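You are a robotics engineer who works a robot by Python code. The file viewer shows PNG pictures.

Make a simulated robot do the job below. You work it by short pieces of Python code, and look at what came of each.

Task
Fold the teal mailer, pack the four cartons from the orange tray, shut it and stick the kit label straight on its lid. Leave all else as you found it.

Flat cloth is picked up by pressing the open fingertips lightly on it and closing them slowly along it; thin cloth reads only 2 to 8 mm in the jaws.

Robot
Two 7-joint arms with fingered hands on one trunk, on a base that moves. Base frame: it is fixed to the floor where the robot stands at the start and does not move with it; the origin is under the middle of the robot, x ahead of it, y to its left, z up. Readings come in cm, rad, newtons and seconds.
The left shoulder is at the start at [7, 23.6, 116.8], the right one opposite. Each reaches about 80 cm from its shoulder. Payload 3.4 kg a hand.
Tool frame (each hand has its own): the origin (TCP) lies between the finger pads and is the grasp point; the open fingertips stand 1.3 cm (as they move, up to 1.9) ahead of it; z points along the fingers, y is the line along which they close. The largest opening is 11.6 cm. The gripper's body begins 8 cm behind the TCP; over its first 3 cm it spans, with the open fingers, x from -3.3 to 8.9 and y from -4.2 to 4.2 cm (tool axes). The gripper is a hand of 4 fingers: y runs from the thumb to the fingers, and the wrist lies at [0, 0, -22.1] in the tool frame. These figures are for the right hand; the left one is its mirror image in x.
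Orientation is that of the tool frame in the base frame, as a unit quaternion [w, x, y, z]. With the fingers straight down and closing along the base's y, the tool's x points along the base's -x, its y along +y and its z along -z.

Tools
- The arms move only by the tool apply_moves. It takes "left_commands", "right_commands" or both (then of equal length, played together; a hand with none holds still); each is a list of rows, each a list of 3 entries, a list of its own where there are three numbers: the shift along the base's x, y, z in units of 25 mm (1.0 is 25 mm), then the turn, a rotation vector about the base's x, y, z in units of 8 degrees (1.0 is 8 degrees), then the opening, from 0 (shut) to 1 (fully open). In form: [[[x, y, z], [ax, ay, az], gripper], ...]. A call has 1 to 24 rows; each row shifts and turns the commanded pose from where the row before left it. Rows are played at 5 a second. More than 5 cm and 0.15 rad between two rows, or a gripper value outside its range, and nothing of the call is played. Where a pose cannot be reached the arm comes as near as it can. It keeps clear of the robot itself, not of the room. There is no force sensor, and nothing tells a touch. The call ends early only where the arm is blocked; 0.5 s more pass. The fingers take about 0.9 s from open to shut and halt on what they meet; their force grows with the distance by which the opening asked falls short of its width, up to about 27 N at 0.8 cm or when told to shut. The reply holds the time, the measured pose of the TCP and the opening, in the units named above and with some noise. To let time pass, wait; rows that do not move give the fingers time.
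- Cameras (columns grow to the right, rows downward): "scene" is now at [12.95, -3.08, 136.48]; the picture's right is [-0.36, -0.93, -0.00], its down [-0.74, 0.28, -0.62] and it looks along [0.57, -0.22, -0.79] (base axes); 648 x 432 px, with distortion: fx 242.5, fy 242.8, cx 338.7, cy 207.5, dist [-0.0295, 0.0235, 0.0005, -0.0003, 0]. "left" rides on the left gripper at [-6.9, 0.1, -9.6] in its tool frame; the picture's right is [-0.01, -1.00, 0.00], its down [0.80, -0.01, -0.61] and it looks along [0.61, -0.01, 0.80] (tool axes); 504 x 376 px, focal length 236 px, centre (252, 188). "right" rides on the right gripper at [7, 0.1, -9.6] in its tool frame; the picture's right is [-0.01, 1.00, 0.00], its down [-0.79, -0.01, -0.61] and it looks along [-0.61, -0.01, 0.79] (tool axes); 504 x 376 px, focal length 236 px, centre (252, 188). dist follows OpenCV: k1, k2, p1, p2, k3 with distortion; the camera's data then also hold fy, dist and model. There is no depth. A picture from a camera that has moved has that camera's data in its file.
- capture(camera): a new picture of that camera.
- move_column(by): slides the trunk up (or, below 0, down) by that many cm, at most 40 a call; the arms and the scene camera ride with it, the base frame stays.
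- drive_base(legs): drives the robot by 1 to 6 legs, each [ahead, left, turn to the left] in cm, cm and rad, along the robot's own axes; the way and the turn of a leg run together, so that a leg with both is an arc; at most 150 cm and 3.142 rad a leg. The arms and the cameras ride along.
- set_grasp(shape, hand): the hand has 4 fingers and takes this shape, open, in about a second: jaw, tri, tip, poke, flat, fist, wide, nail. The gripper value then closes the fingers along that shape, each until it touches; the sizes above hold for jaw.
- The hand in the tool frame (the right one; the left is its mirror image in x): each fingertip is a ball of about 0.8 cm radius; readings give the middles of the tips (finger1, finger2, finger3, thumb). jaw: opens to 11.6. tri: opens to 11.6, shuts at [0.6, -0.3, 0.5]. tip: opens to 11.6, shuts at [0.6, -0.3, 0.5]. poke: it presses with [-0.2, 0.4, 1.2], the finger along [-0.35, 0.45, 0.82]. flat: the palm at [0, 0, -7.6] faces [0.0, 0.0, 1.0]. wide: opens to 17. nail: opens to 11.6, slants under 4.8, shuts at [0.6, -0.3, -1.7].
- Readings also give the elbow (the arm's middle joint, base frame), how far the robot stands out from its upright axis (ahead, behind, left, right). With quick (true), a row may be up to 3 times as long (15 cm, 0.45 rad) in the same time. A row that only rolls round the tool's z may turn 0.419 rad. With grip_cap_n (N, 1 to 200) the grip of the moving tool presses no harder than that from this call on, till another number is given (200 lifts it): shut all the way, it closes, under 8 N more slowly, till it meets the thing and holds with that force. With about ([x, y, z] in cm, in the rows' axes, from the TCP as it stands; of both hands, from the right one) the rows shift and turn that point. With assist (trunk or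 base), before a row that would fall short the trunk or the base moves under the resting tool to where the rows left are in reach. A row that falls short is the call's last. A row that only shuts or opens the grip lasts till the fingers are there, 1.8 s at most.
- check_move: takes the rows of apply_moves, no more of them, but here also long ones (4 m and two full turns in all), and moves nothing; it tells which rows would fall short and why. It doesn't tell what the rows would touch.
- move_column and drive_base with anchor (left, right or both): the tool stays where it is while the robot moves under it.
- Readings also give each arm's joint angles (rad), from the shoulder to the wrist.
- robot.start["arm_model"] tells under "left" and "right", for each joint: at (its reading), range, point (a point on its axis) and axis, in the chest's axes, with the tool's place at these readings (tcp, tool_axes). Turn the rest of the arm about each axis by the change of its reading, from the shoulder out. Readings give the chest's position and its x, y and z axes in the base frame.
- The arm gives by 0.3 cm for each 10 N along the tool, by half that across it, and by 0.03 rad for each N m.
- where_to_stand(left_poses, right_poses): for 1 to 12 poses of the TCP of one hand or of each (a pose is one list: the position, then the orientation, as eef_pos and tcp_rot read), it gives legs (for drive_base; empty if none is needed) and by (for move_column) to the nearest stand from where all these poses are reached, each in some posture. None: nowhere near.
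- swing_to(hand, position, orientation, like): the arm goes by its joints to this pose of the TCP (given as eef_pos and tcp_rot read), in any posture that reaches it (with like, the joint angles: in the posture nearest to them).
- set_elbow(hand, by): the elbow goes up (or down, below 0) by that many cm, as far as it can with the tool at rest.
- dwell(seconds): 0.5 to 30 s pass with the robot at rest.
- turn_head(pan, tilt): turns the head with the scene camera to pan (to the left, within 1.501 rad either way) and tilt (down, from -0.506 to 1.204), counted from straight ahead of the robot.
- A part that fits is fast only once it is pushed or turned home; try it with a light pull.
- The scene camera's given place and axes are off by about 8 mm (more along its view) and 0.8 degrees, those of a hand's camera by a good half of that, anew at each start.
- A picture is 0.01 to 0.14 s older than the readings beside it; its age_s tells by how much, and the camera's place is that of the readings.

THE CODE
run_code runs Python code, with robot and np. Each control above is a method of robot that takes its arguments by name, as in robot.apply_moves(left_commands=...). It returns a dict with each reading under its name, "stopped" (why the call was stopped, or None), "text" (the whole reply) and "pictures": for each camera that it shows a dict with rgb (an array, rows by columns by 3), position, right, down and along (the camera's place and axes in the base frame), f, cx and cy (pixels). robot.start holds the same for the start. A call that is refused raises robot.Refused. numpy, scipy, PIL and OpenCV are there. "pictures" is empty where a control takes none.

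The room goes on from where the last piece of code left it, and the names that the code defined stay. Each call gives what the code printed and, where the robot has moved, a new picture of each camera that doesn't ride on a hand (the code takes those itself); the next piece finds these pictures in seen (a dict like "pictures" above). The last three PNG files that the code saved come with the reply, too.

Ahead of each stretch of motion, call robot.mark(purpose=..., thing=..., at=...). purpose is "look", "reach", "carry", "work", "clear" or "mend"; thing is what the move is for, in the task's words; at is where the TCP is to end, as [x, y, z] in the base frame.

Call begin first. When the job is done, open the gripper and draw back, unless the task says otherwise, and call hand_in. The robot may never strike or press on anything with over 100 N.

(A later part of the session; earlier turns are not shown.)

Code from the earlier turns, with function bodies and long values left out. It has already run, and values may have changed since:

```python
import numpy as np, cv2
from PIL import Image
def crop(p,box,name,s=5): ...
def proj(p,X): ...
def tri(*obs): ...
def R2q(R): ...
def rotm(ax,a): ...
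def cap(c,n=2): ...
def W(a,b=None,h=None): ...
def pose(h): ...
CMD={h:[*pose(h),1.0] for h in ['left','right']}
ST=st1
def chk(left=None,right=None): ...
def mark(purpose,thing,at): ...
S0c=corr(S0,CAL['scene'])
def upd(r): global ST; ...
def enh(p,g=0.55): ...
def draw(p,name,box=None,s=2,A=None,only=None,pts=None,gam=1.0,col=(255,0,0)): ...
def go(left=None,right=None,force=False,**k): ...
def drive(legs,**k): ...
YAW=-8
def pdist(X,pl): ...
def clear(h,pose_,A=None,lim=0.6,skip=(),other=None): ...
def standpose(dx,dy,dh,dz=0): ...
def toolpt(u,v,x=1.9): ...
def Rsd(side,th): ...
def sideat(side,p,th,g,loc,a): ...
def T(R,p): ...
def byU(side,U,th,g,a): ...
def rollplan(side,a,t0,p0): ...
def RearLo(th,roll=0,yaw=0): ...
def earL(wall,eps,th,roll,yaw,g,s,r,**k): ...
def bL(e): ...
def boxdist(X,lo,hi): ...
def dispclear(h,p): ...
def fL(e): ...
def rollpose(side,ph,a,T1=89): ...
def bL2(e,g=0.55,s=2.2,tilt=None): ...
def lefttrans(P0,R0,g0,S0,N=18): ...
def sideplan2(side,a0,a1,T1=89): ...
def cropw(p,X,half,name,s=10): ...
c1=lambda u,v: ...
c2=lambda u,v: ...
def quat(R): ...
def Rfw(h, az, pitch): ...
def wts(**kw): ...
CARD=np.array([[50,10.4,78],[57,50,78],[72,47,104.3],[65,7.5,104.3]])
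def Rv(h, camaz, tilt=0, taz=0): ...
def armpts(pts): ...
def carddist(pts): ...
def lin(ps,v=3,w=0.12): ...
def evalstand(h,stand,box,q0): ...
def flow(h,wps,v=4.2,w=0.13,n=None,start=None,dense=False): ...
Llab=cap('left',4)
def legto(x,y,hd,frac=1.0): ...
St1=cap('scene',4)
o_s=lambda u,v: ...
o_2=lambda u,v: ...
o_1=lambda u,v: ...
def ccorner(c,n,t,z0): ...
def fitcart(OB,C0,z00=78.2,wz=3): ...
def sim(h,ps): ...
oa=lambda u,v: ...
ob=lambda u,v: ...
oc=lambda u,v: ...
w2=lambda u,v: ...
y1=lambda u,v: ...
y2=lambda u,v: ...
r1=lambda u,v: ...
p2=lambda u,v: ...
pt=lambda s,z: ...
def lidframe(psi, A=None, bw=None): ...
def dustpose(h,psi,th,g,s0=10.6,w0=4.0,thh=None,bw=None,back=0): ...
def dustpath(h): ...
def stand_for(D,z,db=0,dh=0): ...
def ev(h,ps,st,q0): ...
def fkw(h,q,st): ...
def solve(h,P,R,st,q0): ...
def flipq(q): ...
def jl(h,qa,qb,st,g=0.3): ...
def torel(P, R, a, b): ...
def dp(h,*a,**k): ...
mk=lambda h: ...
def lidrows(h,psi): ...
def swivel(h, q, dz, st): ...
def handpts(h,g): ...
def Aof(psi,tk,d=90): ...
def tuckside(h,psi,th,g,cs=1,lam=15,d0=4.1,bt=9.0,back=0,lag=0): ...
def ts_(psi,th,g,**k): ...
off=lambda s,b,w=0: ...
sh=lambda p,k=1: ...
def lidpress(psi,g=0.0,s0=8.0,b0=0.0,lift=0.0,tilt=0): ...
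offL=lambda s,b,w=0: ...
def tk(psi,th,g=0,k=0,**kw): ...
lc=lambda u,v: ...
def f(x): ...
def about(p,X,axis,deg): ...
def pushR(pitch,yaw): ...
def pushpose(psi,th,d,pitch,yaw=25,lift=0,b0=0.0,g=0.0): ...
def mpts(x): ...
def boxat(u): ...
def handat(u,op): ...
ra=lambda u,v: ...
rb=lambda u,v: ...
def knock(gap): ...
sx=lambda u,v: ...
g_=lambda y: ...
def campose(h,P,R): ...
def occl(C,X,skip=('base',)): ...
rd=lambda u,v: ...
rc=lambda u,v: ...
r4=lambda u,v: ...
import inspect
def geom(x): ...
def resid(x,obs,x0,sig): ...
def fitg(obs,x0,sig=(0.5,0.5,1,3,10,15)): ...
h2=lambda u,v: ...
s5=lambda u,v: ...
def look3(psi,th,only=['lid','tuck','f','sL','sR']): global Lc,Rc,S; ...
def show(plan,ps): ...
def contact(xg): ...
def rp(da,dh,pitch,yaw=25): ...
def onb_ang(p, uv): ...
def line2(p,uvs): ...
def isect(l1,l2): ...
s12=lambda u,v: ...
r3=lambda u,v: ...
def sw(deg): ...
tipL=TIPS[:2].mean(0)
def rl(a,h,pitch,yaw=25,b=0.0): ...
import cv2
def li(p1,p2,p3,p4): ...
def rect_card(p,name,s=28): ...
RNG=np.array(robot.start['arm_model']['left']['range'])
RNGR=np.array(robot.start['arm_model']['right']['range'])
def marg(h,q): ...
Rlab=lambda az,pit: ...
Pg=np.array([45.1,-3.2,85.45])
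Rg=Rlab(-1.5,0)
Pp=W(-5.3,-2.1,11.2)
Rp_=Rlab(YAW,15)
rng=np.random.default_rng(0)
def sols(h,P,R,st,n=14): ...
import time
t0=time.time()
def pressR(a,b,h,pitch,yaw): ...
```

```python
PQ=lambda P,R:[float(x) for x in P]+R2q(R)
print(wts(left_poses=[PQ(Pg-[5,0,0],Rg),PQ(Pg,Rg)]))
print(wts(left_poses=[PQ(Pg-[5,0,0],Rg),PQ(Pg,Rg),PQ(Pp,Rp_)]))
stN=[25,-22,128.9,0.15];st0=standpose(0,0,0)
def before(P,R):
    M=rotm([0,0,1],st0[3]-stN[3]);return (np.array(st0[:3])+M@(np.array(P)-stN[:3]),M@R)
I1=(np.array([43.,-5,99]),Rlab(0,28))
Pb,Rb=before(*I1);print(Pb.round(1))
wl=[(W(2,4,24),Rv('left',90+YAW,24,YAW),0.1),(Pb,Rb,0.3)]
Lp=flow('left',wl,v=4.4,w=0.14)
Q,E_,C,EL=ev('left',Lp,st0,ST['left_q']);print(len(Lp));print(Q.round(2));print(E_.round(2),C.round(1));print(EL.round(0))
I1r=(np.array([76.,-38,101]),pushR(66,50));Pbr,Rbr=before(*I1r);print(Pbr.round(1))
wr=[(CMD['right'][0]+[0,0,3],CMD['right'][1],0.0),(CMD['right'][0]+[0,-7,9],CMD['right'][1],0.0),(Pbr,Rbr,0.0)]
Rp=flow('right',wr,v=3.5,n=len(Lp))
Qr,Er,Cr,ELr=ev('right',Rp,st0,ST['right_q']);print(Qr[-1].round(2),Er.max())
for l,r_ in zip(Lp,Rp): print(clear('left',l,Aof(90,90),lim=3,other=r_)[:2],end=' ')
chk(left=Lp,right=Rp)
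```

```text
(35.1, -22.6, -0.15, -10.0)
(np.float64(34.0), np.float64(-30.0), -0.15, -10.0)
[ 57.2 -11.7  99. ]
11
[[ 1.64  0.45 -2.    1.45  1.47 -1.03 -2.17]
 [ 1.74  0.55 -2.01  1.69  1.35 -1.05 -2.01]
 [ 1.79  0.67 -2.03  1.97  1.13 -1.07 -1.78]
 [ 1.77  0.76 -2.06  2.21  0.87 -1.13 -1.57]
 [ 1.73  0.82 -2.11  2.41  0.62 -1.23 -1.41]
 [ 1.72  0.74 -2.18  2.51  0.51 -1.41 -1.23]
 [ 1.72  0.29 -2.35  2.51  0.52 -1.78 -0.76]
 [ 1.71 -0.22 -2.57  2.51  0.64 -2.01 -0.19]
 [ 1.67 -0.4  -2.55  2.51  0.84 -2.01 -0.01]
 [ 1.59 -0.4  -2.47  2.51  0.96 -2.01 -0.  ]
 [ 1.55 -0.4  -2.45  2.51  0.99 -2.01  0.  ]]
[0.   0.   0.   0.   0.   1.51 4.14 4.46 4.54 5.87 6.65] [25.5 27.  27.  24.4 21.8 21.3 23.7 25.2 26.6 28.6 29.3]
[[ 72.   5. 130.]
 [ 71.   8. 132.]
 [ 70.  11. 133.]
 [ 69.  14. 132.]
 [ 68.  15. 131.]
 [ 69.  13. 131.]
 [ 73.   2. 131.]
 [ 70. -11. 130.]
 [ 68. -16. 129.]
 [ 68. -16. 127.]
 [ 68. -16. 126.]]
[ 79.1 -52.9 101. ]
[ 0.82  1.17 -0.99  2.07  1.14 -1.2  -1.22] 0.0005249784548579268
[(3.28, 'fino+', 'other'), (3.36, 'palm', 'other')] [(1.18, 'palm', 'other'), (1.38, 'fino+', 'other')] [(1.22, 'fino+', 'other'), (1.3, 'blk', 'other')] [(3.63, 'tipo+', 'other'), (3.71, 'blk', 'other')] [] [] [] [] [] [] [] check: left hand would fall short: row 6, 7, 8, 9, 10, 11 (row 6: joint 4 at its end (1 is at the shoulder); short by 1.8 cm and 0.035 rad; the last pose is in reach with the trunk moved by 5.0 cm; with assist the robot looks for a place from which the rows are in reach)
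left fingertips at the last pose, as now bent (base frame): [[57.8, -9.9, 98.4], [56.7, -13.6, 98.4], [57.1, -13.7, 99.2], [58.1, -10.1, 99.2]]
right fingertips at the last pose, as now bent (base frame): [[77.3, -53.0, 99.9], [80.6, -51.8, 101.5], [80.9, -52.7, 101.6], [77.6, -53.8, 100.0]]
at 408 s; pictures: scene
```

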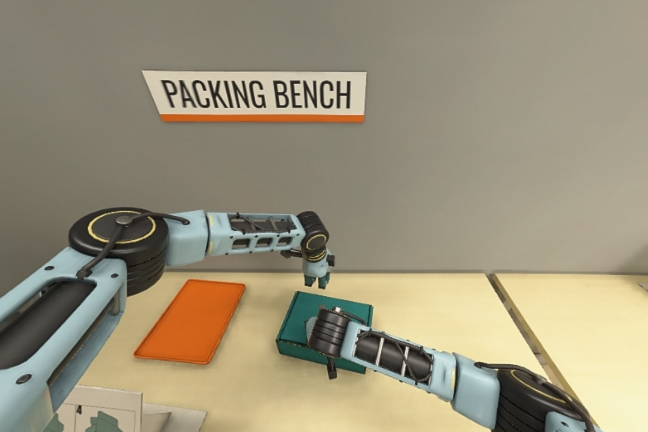

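```python
def trial(stN,Ia,rest,verbose=True,mid=None):
    wl=(mid or [])+[Ia]
    Lp=flow('left',wl,v=4.4,w=0.14)
    Q,E_,C,EL=ev('left',Lp,st0,ST['left_q'])
    M=rotm([0,0,1],stN[3]-st0[3]);Pa=np.array(stN[:3])+M@(Ia[0]-st0[:3]);Ra_=M@Ia[1]
    q,e,pts=solve('left',Pa,Ra_,stN,Q[-1])
    L2=flow('left',rest,v=4.4,w=0.14,start=(Pa,Ra_,0.3));Q2,E2,C2,EL2=ev('left',L2,stN,q)
    print('A n',len(Lp),'err',E_.max().round(2),'card',C.min().round(1),'q',Q[-1].round(2),'elb',EL[-1].round(0));print('  after drive',Pa.round(0),'card',round(carddist(pts),1),'elb',pts[3].round(0))
    print('  B n',len(L2),'err',E2.max().round(2),'card',C2.min().round(1),'marg',min(marg('left',x) for x in Q2).__round__(2),'q',Q2[-1].round(2),'elb',EL2[-1].round(0))
    return Lp,L2,Q2
rest=[(np.array([46.,-4,95]),Rlab(-2,5),0.3),(np.array([39.,-3.2,90]),Rg,0.3),(np.array([39.,-3.2,85.5]),Rg,0.3),(Pg,Rg,0.3)]
for stN in ([25,-22,128.9,0.15],[22,-23,128.9,0.1]):
  for Ia in [(np.array([80.,-22,98]),Rlab(-22,12),0.2),(np.array([74.,-20,97]),Rlab(-22,12),0.2),(np.array([84.,-26,99]),Rlab(-25,20),0.2)]:
    print(stN,Ia[0]);trial(stN,Ia,rest,mid=[(W(5,3,21),Rv('left',90+YAW,30,YAW),0.1)])
```

```text
[25, -22, 128.9, 0.15] [ 80. -22.  98.]
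A n 10 err 0.0 card 10.7 q [ 1.26  0.58 -2.3   2.13 -0.58 -1.53 -1.04] elb [ 69.  10. 120.]
  after drive [68. -8. 98.] card 17.5 elb [ 48.  19. 120.]
  B n 11 err 0.0 card 18.6 marg 0.0 q [ 0.34  0.63 -2.22  1.62 -1.41 -1.88 -0.87] elb [ 32.  18. 106.]
[25, -22, 128.9, 0.15] [ 74. -20.  97.]
A n 10 err 0.0 card 8.3 q [ 1.17  0.57 -2.4   2.22 -0.7  -1.7  -1.05] elb [ 68.  10. 118.]
  after drive [61. -8. 97.] card 19.9 elb [ 47.  19. 118.]
  B n 10 err 0.0 card 20.7 marg 0.0 q [ 0.35  0.63 -2.23  1.62 -1.41 -1.88 -0.87] elb [ 32.  18. 106.]
[25, -22, 128.9, 0.15] [ 84. -26.  99.]
A n 9 err 0.0 card 15.0 q [ 1.36  0.55 -2.16  2.07 -0.3  -1.29 -1.14] elb [ 70.   8. 122.]
  after drive [ 73. -11.  99.] card 15.8 elb [ 50.  18. 122.]
  B n 12 err 0.0 card 16.9 marg 0.0 q [ 0.34  0.63 -2.22  1.62 -1.41 -1.88 -0.87] elb [ 32.  18. 106.]
[22, -23, 128.9, 0.1] [ 80. -22.  98.]
A n 10 err 0.0 card 10.7 q [ 1.26  0.58 -2.3   2.13 -0.58 -1.53 -1.04] elb [ 69.  10. 120.]
  after drive [ 65. -11.  98.] card 19.1 elb [ 47.  17. 120.]
  B n 11 err 0.0 card 20.0 marg 0.0 q [ 0.39  0.66 -2.21  1.63 -1.36 -1.87 -0.84] elb [ 32.  17. 107.]
[22, -23, 128.9, 0.1] [ 74. -20.  97.]
A n 10 err 0.0 card 8.3 q [ 1.17  0.57 -2.4   2.22 -0.7  -1.7  -1.05] elb [ 68.  10. 118.]
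  after drive [ 59. -11.  97.] card 20.9 elb [ 46.  16. 118.]
  B n 9 err 0.0 card 21.8 marg 0.0 q [ 0.39  0.67 -2.21  1.63 -1.36 -1.87 -0.84] elb [ 32.  17. 107.]
[22, -23, 128.9, 0.1] [ 84. -26.  99.]
A n 9 err 0.0 card 15.0 q [ 1.36  0.55 -2.16  2.07 -0.3  -1.29 -1.14] elb [ 70.   8. 122.]
  after drive [ 70. -14.  99.] card 17.9 elb [ 49.  16. 122.]
  B n 12 err 0.0 card 18.7 marg 0.0 q [ 0.39  0.67 -2.21  1.63 -1.36 -1.87 -0.84] elb [ 32.  17. 107.]
at 408 s; pictures: none, as the robot has not moved
```

```python
stN=[23,-22.5,128.9,0.12]
Ia=(np.array([84.,-25,99]),Rlab(-25,20),0.2)
Lp=[tuple(CMD['left'])]*3+flow('left',[(W(5.5,4,21),Rv('left',90+YAW,30,YAW),0.1),Ia],v=4.4,w=0.14)
I1r=(np.array([75.,-38,101]),pushR(66,50));Pbr,Rbr=before(*I1r);print(Pbr.round(1))
wr=[(CMD['right'][0]+[0,0,3],CMD['right'][1],0.0),(CMD['right'][0]+[-1,-8,9],CMD['right'][1],0.0),(Pbr,Rbr,0.0)]
Rp=flow('right',wr,v=4.4,n=10);Rp+=[Rp[-1]]*(len(Lp)-len(Rp))
cl=[clear('left',l,Aof(90,90),lim=4,other=r_)[:1] for l,r_ in zip(Lp,Rp)];print(cl)
Q,E_,C,EL=ev('left',Lp,st0,ST['left_q']);print(C.min(),E_.max())
t=chk(left=Lp,right=Rp)
if 'every row' in t and all((not c) or c[0][0]>2.5 for c in cl):
    mark('clear','lid of the teal mailer',Rp[-1][0])
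    r=go(left=Lp,right=Rp)
    look3(90,90,only=['lid'])
```

```text
[ 81.1 -51.3 101. ]
[[(4.23, 'palm', 'other')], [(4.07, 'palm', 'other')], [(4.64, 'fino+', 'other')], [], [], [], [], [], [], [], [], []]
14.054673063833668 0.0012344233785058817
check: every row is in reach
left fingertips at the last pose, as now bent (base frame): [[84.9, -23.4, 98.4], [83.3, -26.9, 98.4], [83.6, -27.0, 99.2], [85.1, -23.6, 99.3]]
right fingertips at the last pose, as now bent (base frame): [[79.3, -51.5, 99.9], [82.6, -50.2, 101.5], [82.8, -51.1, 101.6], [79.6, -52.3, 100.0]]
t 411.3 chest [ 35.15 -22.98 129.18]
left box [-0.76 -2.94 20.99] err [-0.01 -0.05  0.14] [0.2 0.  0.1] w 2.26 q [ 1.39  0.57 -2.21  2.11 -0.31 -1.31 -1.12] elb [ 71.   9. 123.]
   tips(box) [[-0.59, -1.14, 19.08], [-1.38, -4.71, 19.0], [-0.06, -5.06, 22.55], [0.72, -1.41, 22.69]]
right box [  2.64 -29.36  22.91] err [-0.06 -0.18  0.03] [ 0.3 -0.3 -0.1] w 0.0 q [ 0.86  1.09 -1.01  2.02  1.12 -1.22 -1.23] elb [ 47. -72. 121.]
   tips(box) [[0.97, -29.8, 21.78], [3.87, -27.85, 23.32], [4.35, -28.59, 23.37], [1.5, -30.52, 21.8]]
at 411 s; pictures: scene, s.png, l.png, r.png
```

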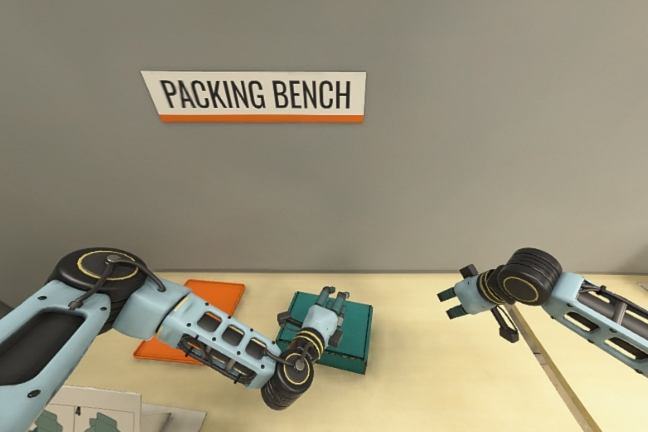

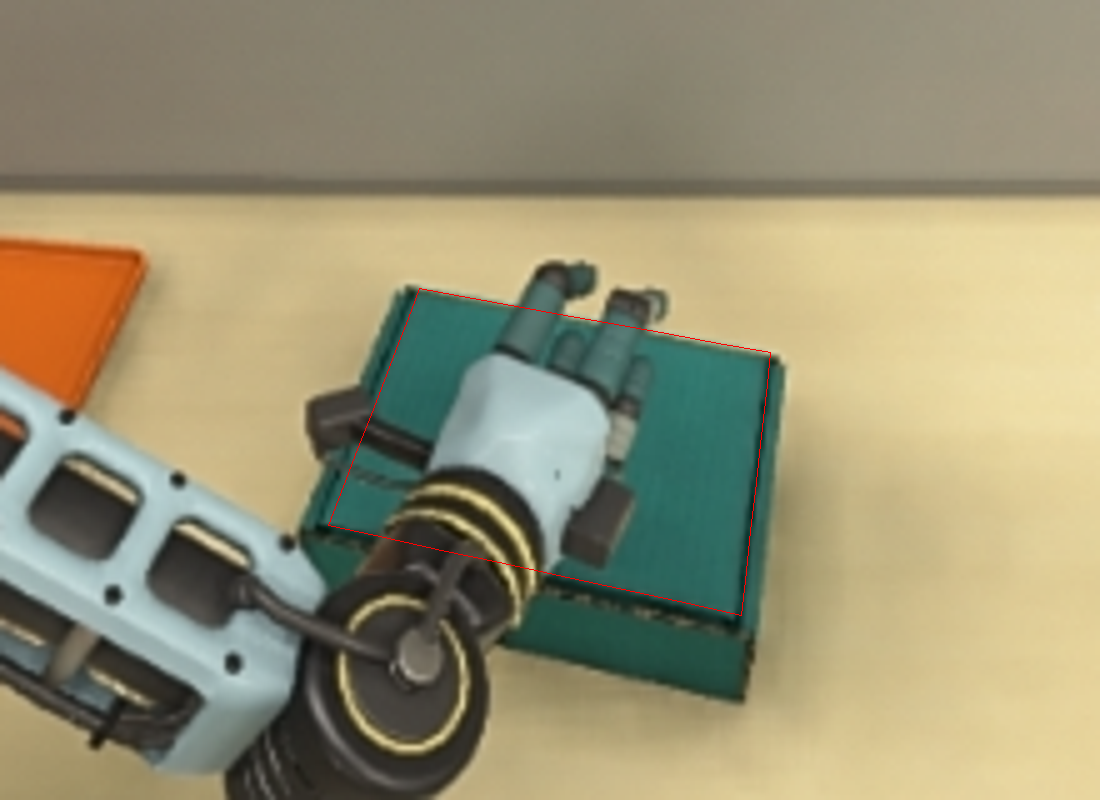

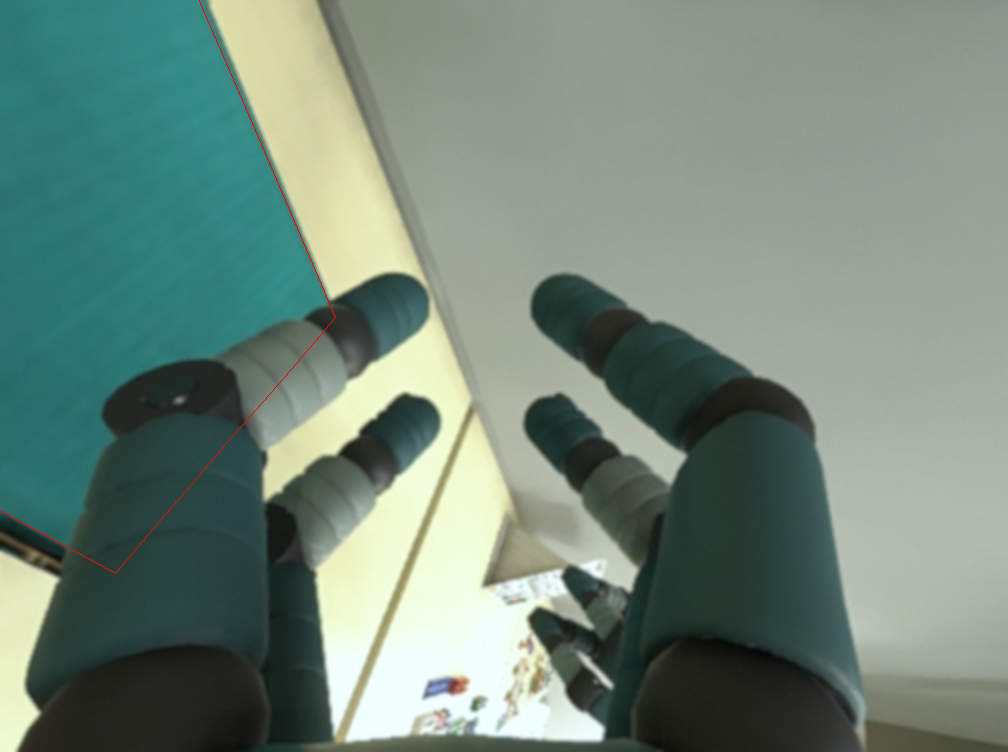

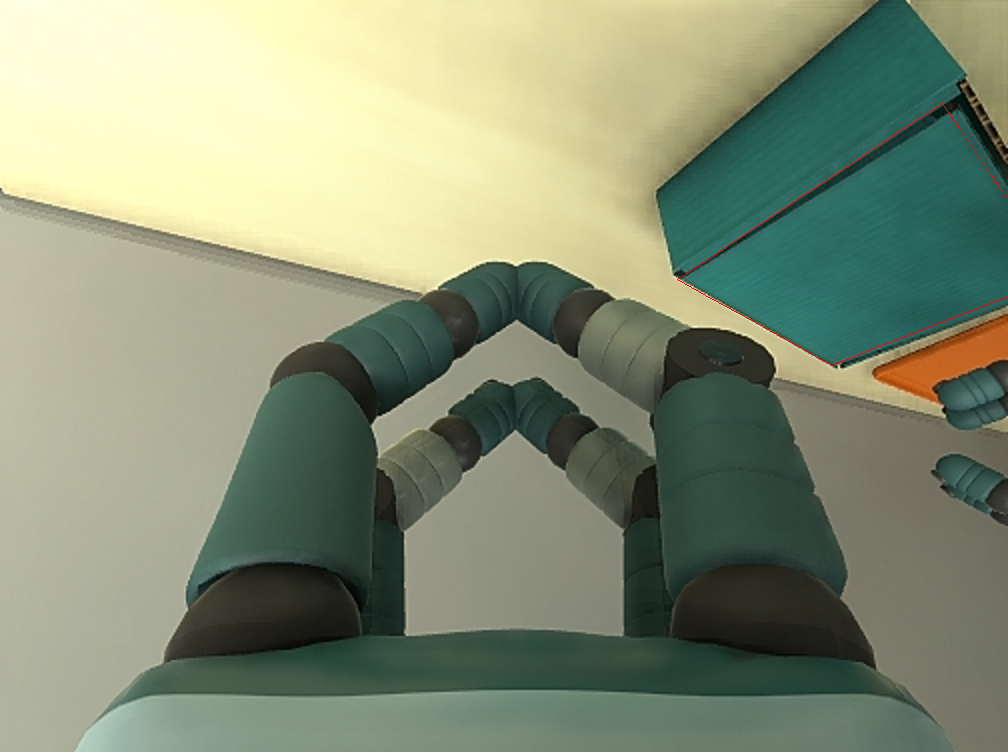

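```python
def handcard(h,p):
    S_=np.vstack(list(handpts(h,p[2]).values()));X=p[0]+S_[:,:3]@p[1].T;return (pdist(X,CARD)-S_[:,3]).min()
st0=standpose(0,0,0);P,R=pose('left');out=[]
for f_ in np.linspace(0,1,6):
    st=np.array(st0)+(np.array(stN)-st0)*f_;M=rotm([0,0,1],st[3]-st0[3]);p=(st[:3]+M@(P-st0[:3]),M@R,0.2)
    q,e,pts=solve('left',p[0],p[1],st,ST['left_q']);out.append((round(handcard('left',p),1),round(carddist(pts),1)))
print(out,legto(stN[0],stN[1],stN[3]))
if min(o[0] for o in out)>5 and min(o[1] for o in out)>9:
    mark('reach','kit label',p[0])
    drive([legto(stN[0],stN[1],stN[3])])
    for h in CMD: CMD[h][:2]=pose(h)
    S=cap('scene',4);Image.fromarray(S['rgb']).resize((1296,864),Image.BICUBIC).save('s.png')
```

```text
[(np.float64(20.0), np.float64(15.4)), (np.float64(18.4), np.float64(13.5)), (np.float64(16.0), np.float64(12.7)), (np.float64(13.0), np.float64(13.2)), (np.float64(10.6), np.float64(15.0)), (np.float64(9.0), np.float64(17.4))] [-12.156419682104803, -0.07992224301827691, 0.268]
None [22.5, -22.74, 0.121] []
left box [-16.88   6.61  20.98] err [0.35 0.14 0.13] [0.1 0.  0. ] w 2.26 q [ 1.39  0.57 -2.21  2.11 -0.31 -1.31 -1.12] elb [ 49.  17. 123.]
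   tips(box) [[-17.18, 8.4, 19.07], [-17.0, 4.74, 18.99], [-15.63, 4.76, 22.55], [-15.85, 8.49, 22.68]]
right box [ -6.69 -17.74  23.01] err [0.27 0.23 0.13] [ 0.1 -0.1 -0.3] w 0.0 q [ 0.87  1.09 -1.01  2.02  1.12 -1.23 -1.22] elb [ 47. -67. 120.]
   tips(box) [[-8.19, -18.61, 21.88], [-5.9, -15.96, 23.41], [-5.24, -16.54, 23.47], [-7.49, -19.16, 21.91]]
at 413 s; pictures: scene, s.png
```

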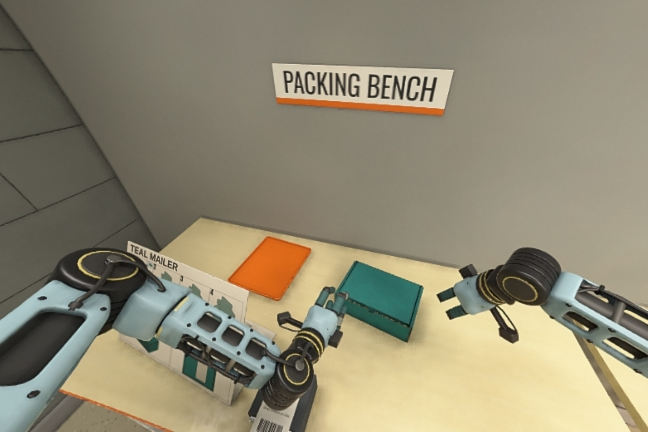

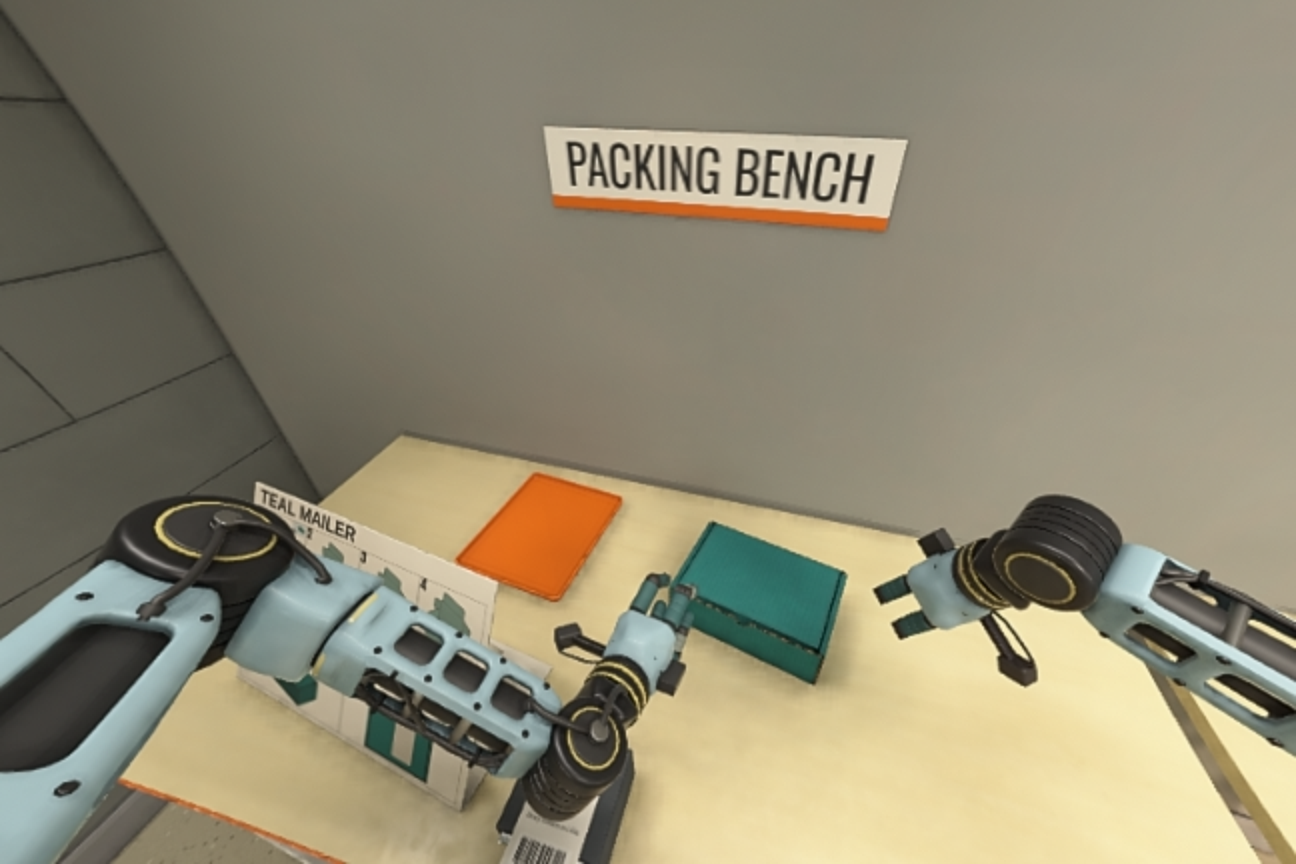

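```python
rest=[(np.array([56.,-7,96]),Rlab(-5,8),0.25),(np.array([44.,-3.8,94.5]),Rlab(-2,3),0.25),(np.array([40.,-3.2,90.5]),Rg,0.25)]
Lp=flow('left',rest,v=4.2,w=0.13)
st0=standpose(0,0,0)
Q,E_,C,EL=ev('left',Lp,st0,ST['left_q']);print(Q.round(2),C.round(1),EL.round(0))
chk(left=Lp+flow('left',[(np.array([40.,-3.2,85.5]),Rg,0.25),(Pg,Rg,0.25)],start=Lp[-1]))
for p in Lp: 
    S_=np.vstack(list(handpts('left',p[2]).values()));X=p[0]+S_[:,:3]@p[1].T;m=(X[:,0]>43)&(X[:,0]<60)
    print(p[0].round(0),round(handcard('left',p),1),(X[m,2]-S_[m,3]).min().round(1) if m.any() else None)
```

```text
[[ 1.35  0.58 -2.24  2.13 -0.39 -1.36 -1.09]
 [ 1.29  0.6  -2.31  2.18 -0.53 -1.49 -1.06]
 [ 1.21  0.61 -2.38  2.2  -0.68 -1.62 -1.03]
 [ 1.13  0.61 -2.45  2.2  -0.81 -1.75 -1.02]
 [ 1.04  0.6  -2.52  2.19 -0.93 -1.87 -1.01]
 [ 0.95  0.61 -2.57  2.18 -1.05 -1.97 -1.02]
 [ 0.81  0.66 -2.55  2.15 -1.2  -2.01 -1.06]
 [ 0.62  0.73 -2.48  2.08 -1.38 -2.01 -1.09]
 [ 0.45  0.73 -2.39  1.92 -1.47 -2.01 -1.04]
 [ 0.38  0.71 -2.34  1.83 -1.49 -2.01 -1.  ]] [18.3 19.5 20.6 21.8 22.7 24.  26.3 29.3 30.9 31.4] [[ 48.  18. 122.]
 [ 47.  18. 121.]
 [ 46.  18. 119.]
 [ 45.  18. 117.]
 [ 44.  18. 115.]
 [ 43.  18. 114.]
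 [ 40.  19. 112.]
 [ 35.  20. 110.]
 [ 32.  19. 109.]
 [ 31.  19. 108.]]
check: every row is in reach
left fingertips at the last pose, as now bent (base frame): [[45.7, -1.4, 83.5], [45.6, -5.2, 83.4], [45.6, -5.2, 87.3], [45.7, -1.5, 87.4]]
[ 69. -11.  99.] 9.1 97.1
[ 65. -10.  98.] 8.8 93.3
[62. -9. 97.] 9.3 92.3
[58. -8. 96.] 10.6 91.4
[55. -7. 96.] 12.4 90.6
[51. -6. 95.] 13.4 90.2
[47. -5. 95.] 14.3 89.7
[44. -4. 94.] 15.8 90.8
[41. -3. 92.] 16.5 None
[40. -3. 90.] 16.6 None
at 413 s; pictures: scene
```

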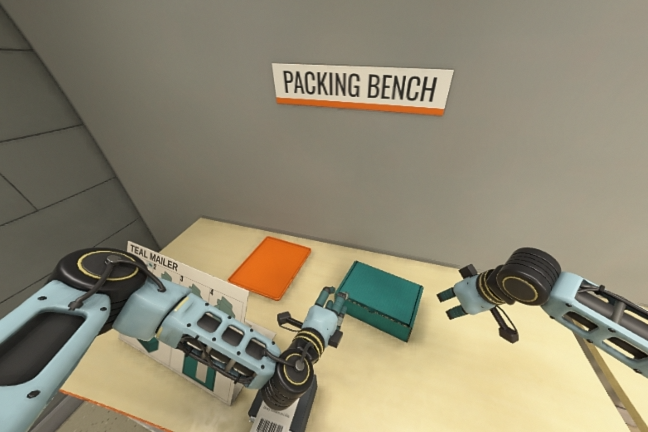

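```python
mark('reach','kit label',Pg)
r=robot.turn_head(pan=0.1,tilt=0.95);upd(r)
r=go(left=Lp)
S=cap('scene',4);Lc=cap('left',4)
LAB=np.array([(56.2,0.3,85.7),(55.9,-7.4,85.7),(44.5,-7.0,85.5),(44.8,0.6,85.4)])
u=proj(S,LAB.mean(0)[None])[0];bl=(int(u[0])-70,int(u[1])-50,int(u[0])+70,int(u[1])+70)
draw(S,'s.png',bl,8,only=[],pts=LAB);draw(Lc,'l.png',s=2,only=[],pts=LAB)
SL1,LL1=S,Lc
```

```text
t 417.0 chest [ 22.92 -22.69 129.04]
left box [-48.66   7.95  12.54] err [0.06 0.12 0.19] [-0.1  0.  -0.2] w 2.79 q [ 0.09  0.85 -1.98  1.83 -1.69 -1.79 -0.99] elb [ 25.  21. 109.]
   tips(box) [[-48.55, 9.93, 10.39], [-47.75, 6.16, 10.33], [-47.74, 6.21, 14.75], [-48.61, 9.88, 14.8]]
right box [ -6.58 -17.79  22.92] err [ 0.1  -0.07 -0.08] [-0.1  0.1  0.1] w 0.0 q [ 0.87  1.08 -1.02  2.01  1.12 -1.23 -1.23] elb [ 48. -66. 120.]
   tips(box) [[-8.08, -18.66, 21.8], [-5.79, -16.0, 23.32], [-5.13, -16.58, 23.38], [-7.38, -19.21, 21.82]]
at 417 s; pictures: scene, s.png, l.png
```

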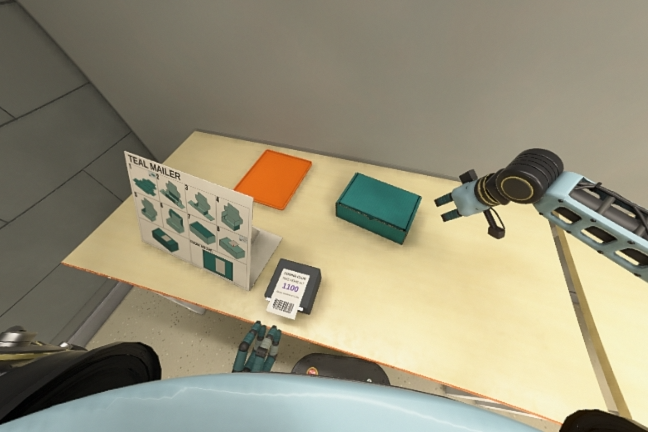

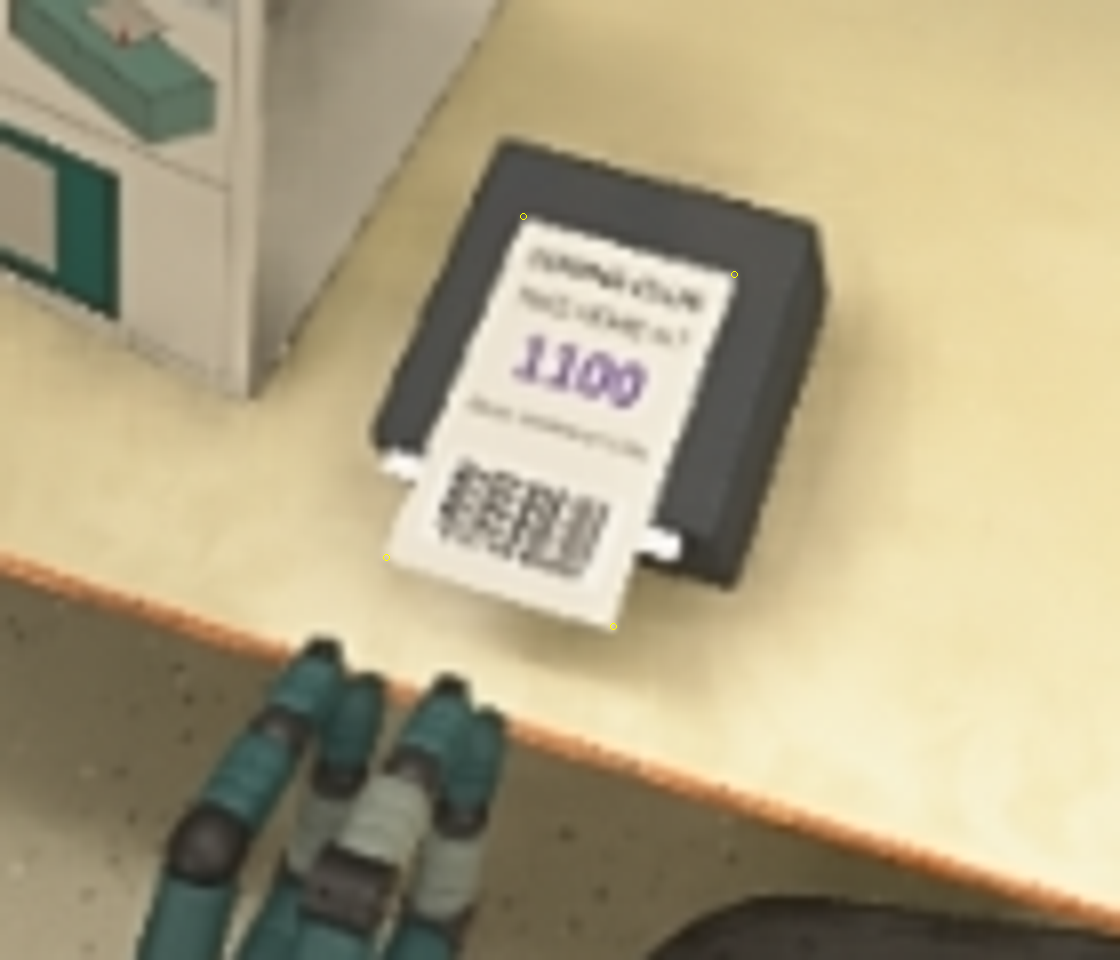

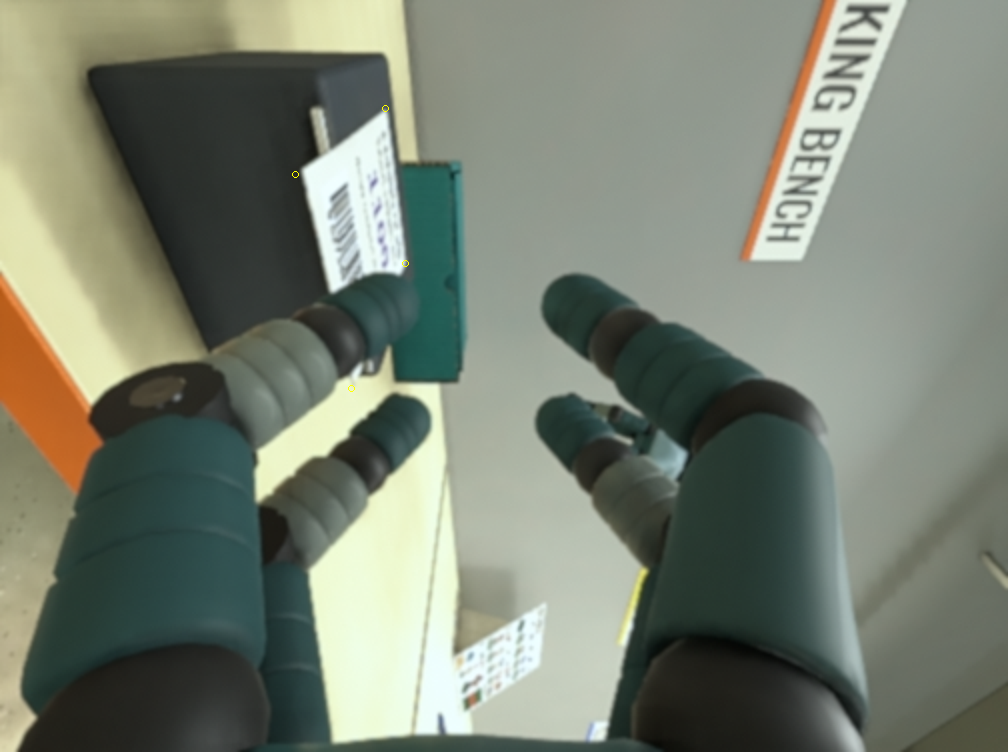

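```python
crop(Lc,(135,40,225,205),'l.png',7)
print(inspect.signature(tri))
P,R=pose('left');T=P+ST['left_tips']@R.T
draw(S,'s.png',bl,8,only=[],pts=T)
```

```text
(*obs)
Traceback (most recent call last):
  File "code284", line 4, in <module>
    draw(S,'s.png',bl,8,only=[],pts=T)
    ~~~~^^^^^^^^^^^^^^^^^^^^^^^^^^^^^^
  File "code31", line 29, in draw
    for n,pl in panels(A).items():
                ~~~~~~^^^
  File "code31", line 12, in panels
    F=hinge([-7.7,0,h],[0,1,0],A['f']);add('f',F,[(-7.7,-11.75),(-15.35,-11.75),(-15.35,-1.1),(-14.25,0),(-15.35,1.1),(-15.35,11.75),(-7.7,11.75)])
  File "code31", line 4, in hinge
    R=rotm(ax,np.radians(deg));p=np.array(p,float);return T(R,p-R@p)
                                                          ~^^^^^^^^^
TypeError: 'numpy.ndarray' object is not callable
at 417 s; pictures: l.png
```

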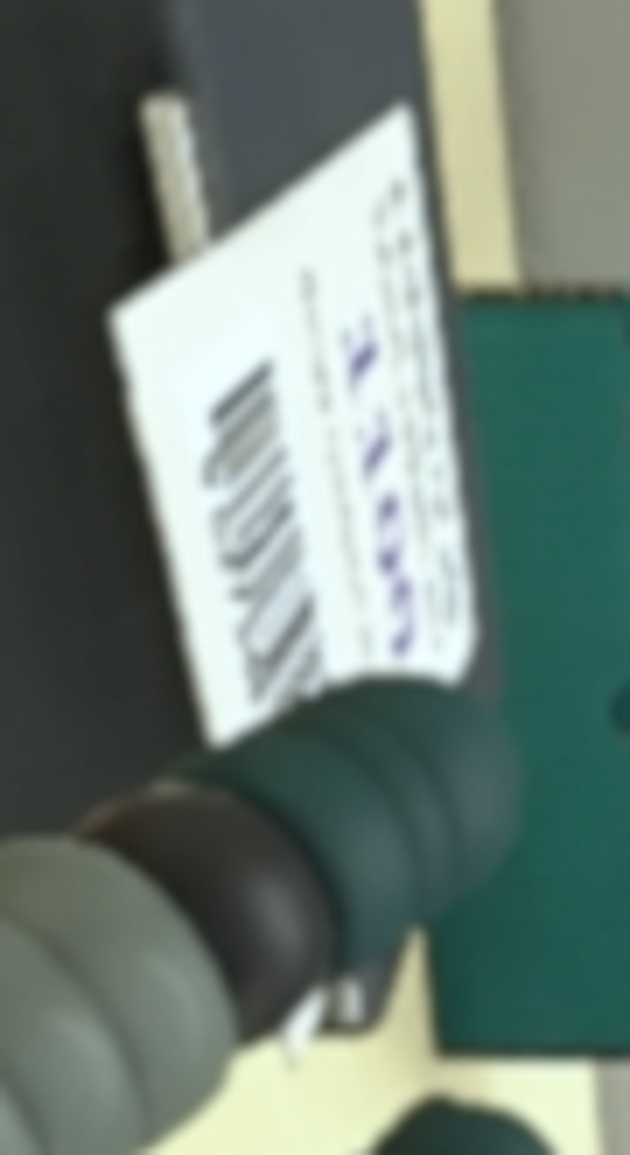

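```python
def T(R,p):
    M=np.eye(4);M[:3,:3]=R;M[:3,3]=p;return M
l7=lambda u,v:np.array([u,v])/7-.5+[135,40]
s8=lambda u,v:np.array([u,v])/8-.5+bl[:2]
b7=lambda u,v:np.array([u,v])/7-.5+[220,85]
cor={'FL':(l7(409,98),s8(524,218),b7(625,818)),'FR':(l7(478,640),s8(737,274),b7(214,766)),'NR':(l7(286,1066),s8(614,630),b7(350,133)),'NL':(l7(107,312),s8(386,556),b7(858,224))}
LAB=[]
for k,(a,b,c) in cor.items():
    x=tri((Lc,*a),(S,*b));y=tri((Lc,*a),(Llab,*c));z=tri((Lc,*a),(S,*b),(Llab,*c));print(k,x,y,z)
```

```text
FL (array([56.16958785,  0.28346005, 85.75438848]), [array([-0.1,  0.5]), array([-0.1, -0.1])]) (array([56.43248374,  0.24557037, 85.69145711]), [array([-0.2,  0.4]), array([0.3, 0.2])]) (array([56.25087634,  0.23869459, 85.75461419]), [array([0.1, 0.9]), array([ 0.1, -0.3]), array([ 0.7, -0.5])])
FR (array([55.95447947, -7.43603927, 85.74422847]), [array([-0.1,  0.3]), array([-0.1, -0.1])]) (array([56.19146734, -7.59028261, 85.66546534]), [array([-0.3,  0.6]), array([0.4, 0.4])]) (array([56.01424018, -7.5244789 , 85.74234819]), [array([0.1, 0.8]), array([ 0.3, -0.2]), array([ 1.1, -0.2])])
NR (array([44.50366261, -6.94807621, 85.49277555]), [array([-0.4,  1.5]), array([-0.2, -0.4])]) (array([44.62349962, -7.05177986, 85.43585693]), [array([-0.5,  1.5]), array([0.7, 1. ])]) (array([44.5291794 , -7.02599128, 85.46904608]), [array([-0.5,  2.1]), array([ 0.1, -0.5]), array([1.1, 0.2])])
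NL (array([44.84950441,  0.67001102, 85.51586419]), [array([-0.3,  1.2]), array([-0.2, -0.2])]) (array([44.92897079,  0.64201684, 85.46614184]), [array([-0.6,  1.3]), array([0.6, 0.5])]) (array([44.87649381,  0.63415699, 85.48362372]), [array([-0.5,  1.8]), array([ 0. , -0.2]), array([0.7, 0.1])])
at 417 s; pictures: none, as the robot has not moved
```

```python
LAB=np.array([(56.25,0.24,85.75),(56.0,-7.5,85.74),(44.53,-7.0,85.47),(44.88,0.63,85.48)])
Rg=Rlab(-2.2,-0.5);Pg=np.array([44.70,-3.19,85.5])+Rg[:,2]*0.5
Lp=flow('left',[(Pg+[-4.6,0.15,1.6],Rg,0.25),(Pg+[-2.6,0.1,-0.05],Rg,0.22),(Pg+[0,0,-0.05],Rg,0.2)],v=2.2)
print(len(Lp),[clear('left',p,lim=2.5)[:1] for p in Lp])
mark('reach','kit label',Pg)
r=go(left=Lp)
S=cap('scene',4);Lc=cap('left',4);P,R=pose('left');print(P.round(2),Pg.round(2))
draw(S,'s.png',bl,8,only=[],pts=np.vstack([LAB,P+ST['left_tips']@R.T]));draw(Lc,'l.png',s=2,only=[],pts=LAB)
```

```text
5 [[], [], [], [(2.36, 'fino+', 'table')], [(1.96, 'finc+', 'table')]]
t 418.6 chest [ 22.95 -22.7  129.04]
left box [-43.59   9.11   7.34] err [0.06 0.05 0.03] [0.1 0.1 0.1] w 2.2 q [ 0.14  0.75 -1.88  1.61 -1.59 -1.68 -0.86] elb [ 27.  19. 107.]
   tips(box) [[-43.47, 11.11, 5.34], [-42.76, 7.36, 5.32], [-42.83, 7.38, 9.29], [-43.48, 11.11, 9.24]]
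right box [ -6.59 -17.8   22.92] err [ 0.09 -0.08 -0.08] [-0.1  0.1  0.1] w 0.0 q [ 0.87  1.08 -1.01  2.02  1.12 -1.23 -1.23] elb [ 48. -66. 120.]
   tips(box) [[-8.09, -18.67, 21.8], [-5.8, -16.02, 23.32], [-5.14, -16.6, 23.38], [-7.38, -19.22, 21.82]]
[45.26 -3.16 85.49] [45.2  -3.21 85.5 ]
at 419 s; pictures: scene, s.png, l.png
```

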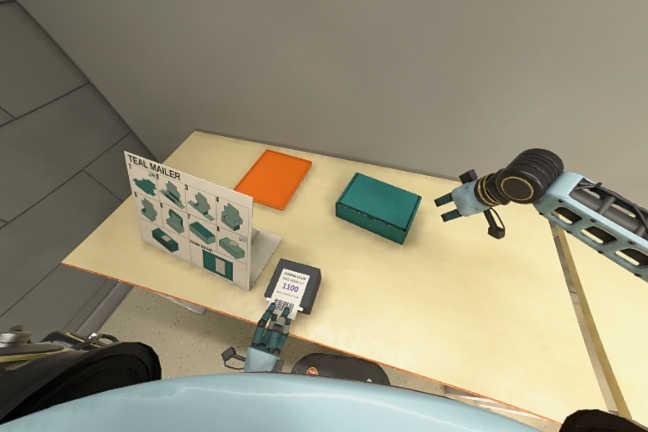

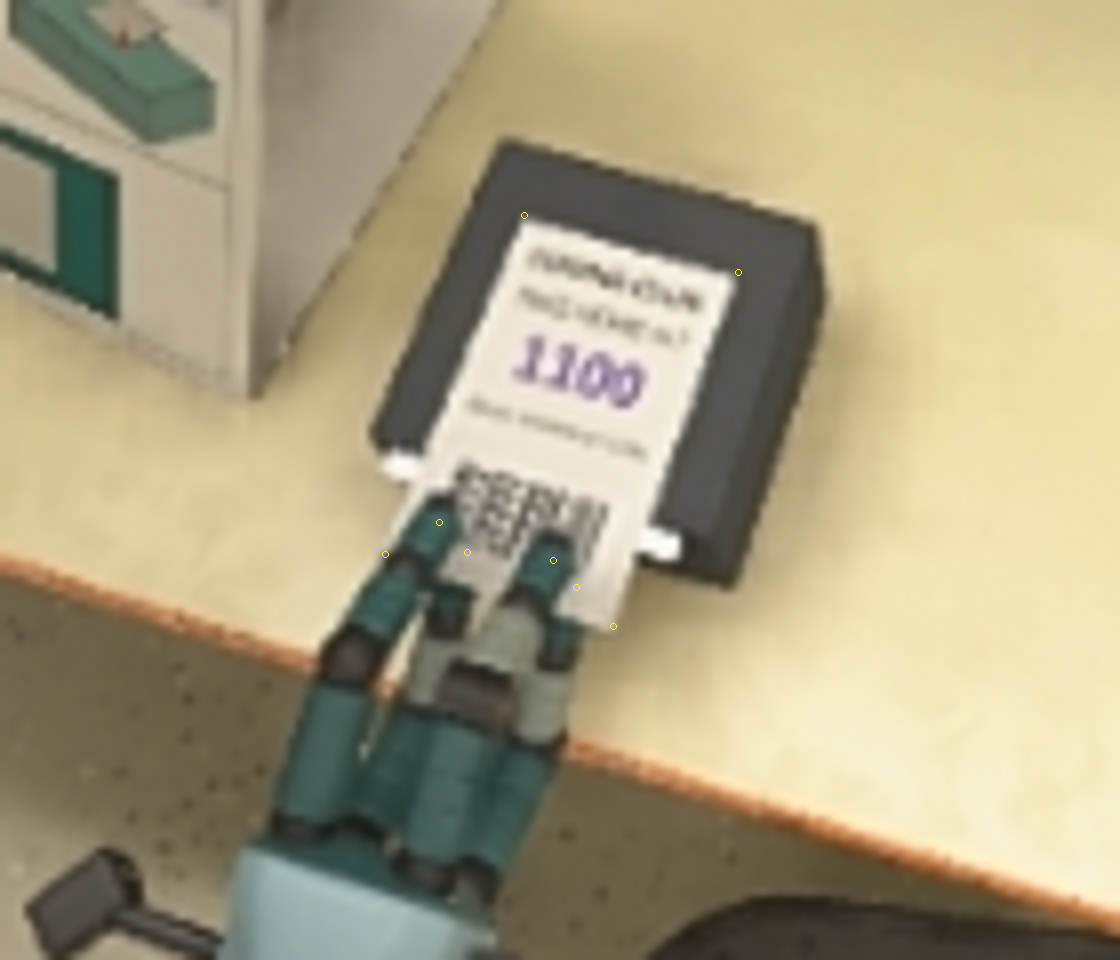

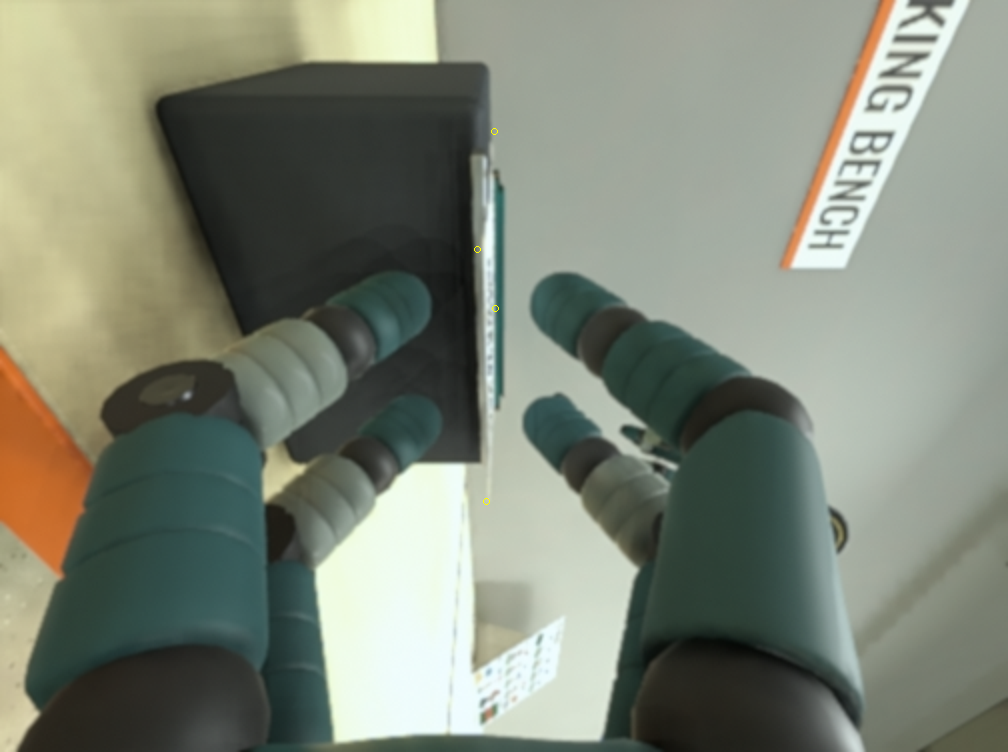

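```python
mark('reach','kit label',Pg)
P0=CMD['left'][0].copy()
r=go(left=[(P0,Rg,0.0)],grip_cap_n=12)
print(ST['left_tips'])
S=cap('scene',4);Lc=cap('left',4);P,R=pose('left')
draw(S,'s.png',bl,8,only=[],pts=LAB);draw(Lc,'l.png',(170,40,340,280),4,only=[],pts=LAB)
```

```text
t 420.0 chest [ 22.95 -22.72 129.05]
left box [-43.47   9.24   7.36] err [0.21 0.15 0.06] [0.2 0.  0.2] w 0.02 q [ 0.14  0.75 -1.88  1.61 -1.59 -1.68 -0.86] elb [ 27.  19. 107.]
   tips(box) [[-43.48, 11.24, 6.85], [-42.85, 7.46, 6.88], [-42.71, 7.43, 7.95], [-43.39, 11.2, 7.99]]
right box [ -6.55 -17.81  22.9 ] err [ 0.12 -0.1  -0.1 ] [-0.1  0.1  0.1] w 0.0 q [ 0.87  1.08 -1.02  2.01  1.12 -1.23 -1.23] elb [ 48. -66. 120.]
   tips(box) [[-8.05, -18.69, 21.78], [-5.77, -16.03, 23.3], [-5.1, -16.61, 23.36], [-7.35, -19.24, 21.8]]
[[-1.96  0.52  0.4 ]
 [ 1.87  0.47  0.25]
 [ 1.92 -0.59  0.39]
 [-1.91 -0.62  0.48]]
at 420 s; pictures: scene, s.png, l.png
```

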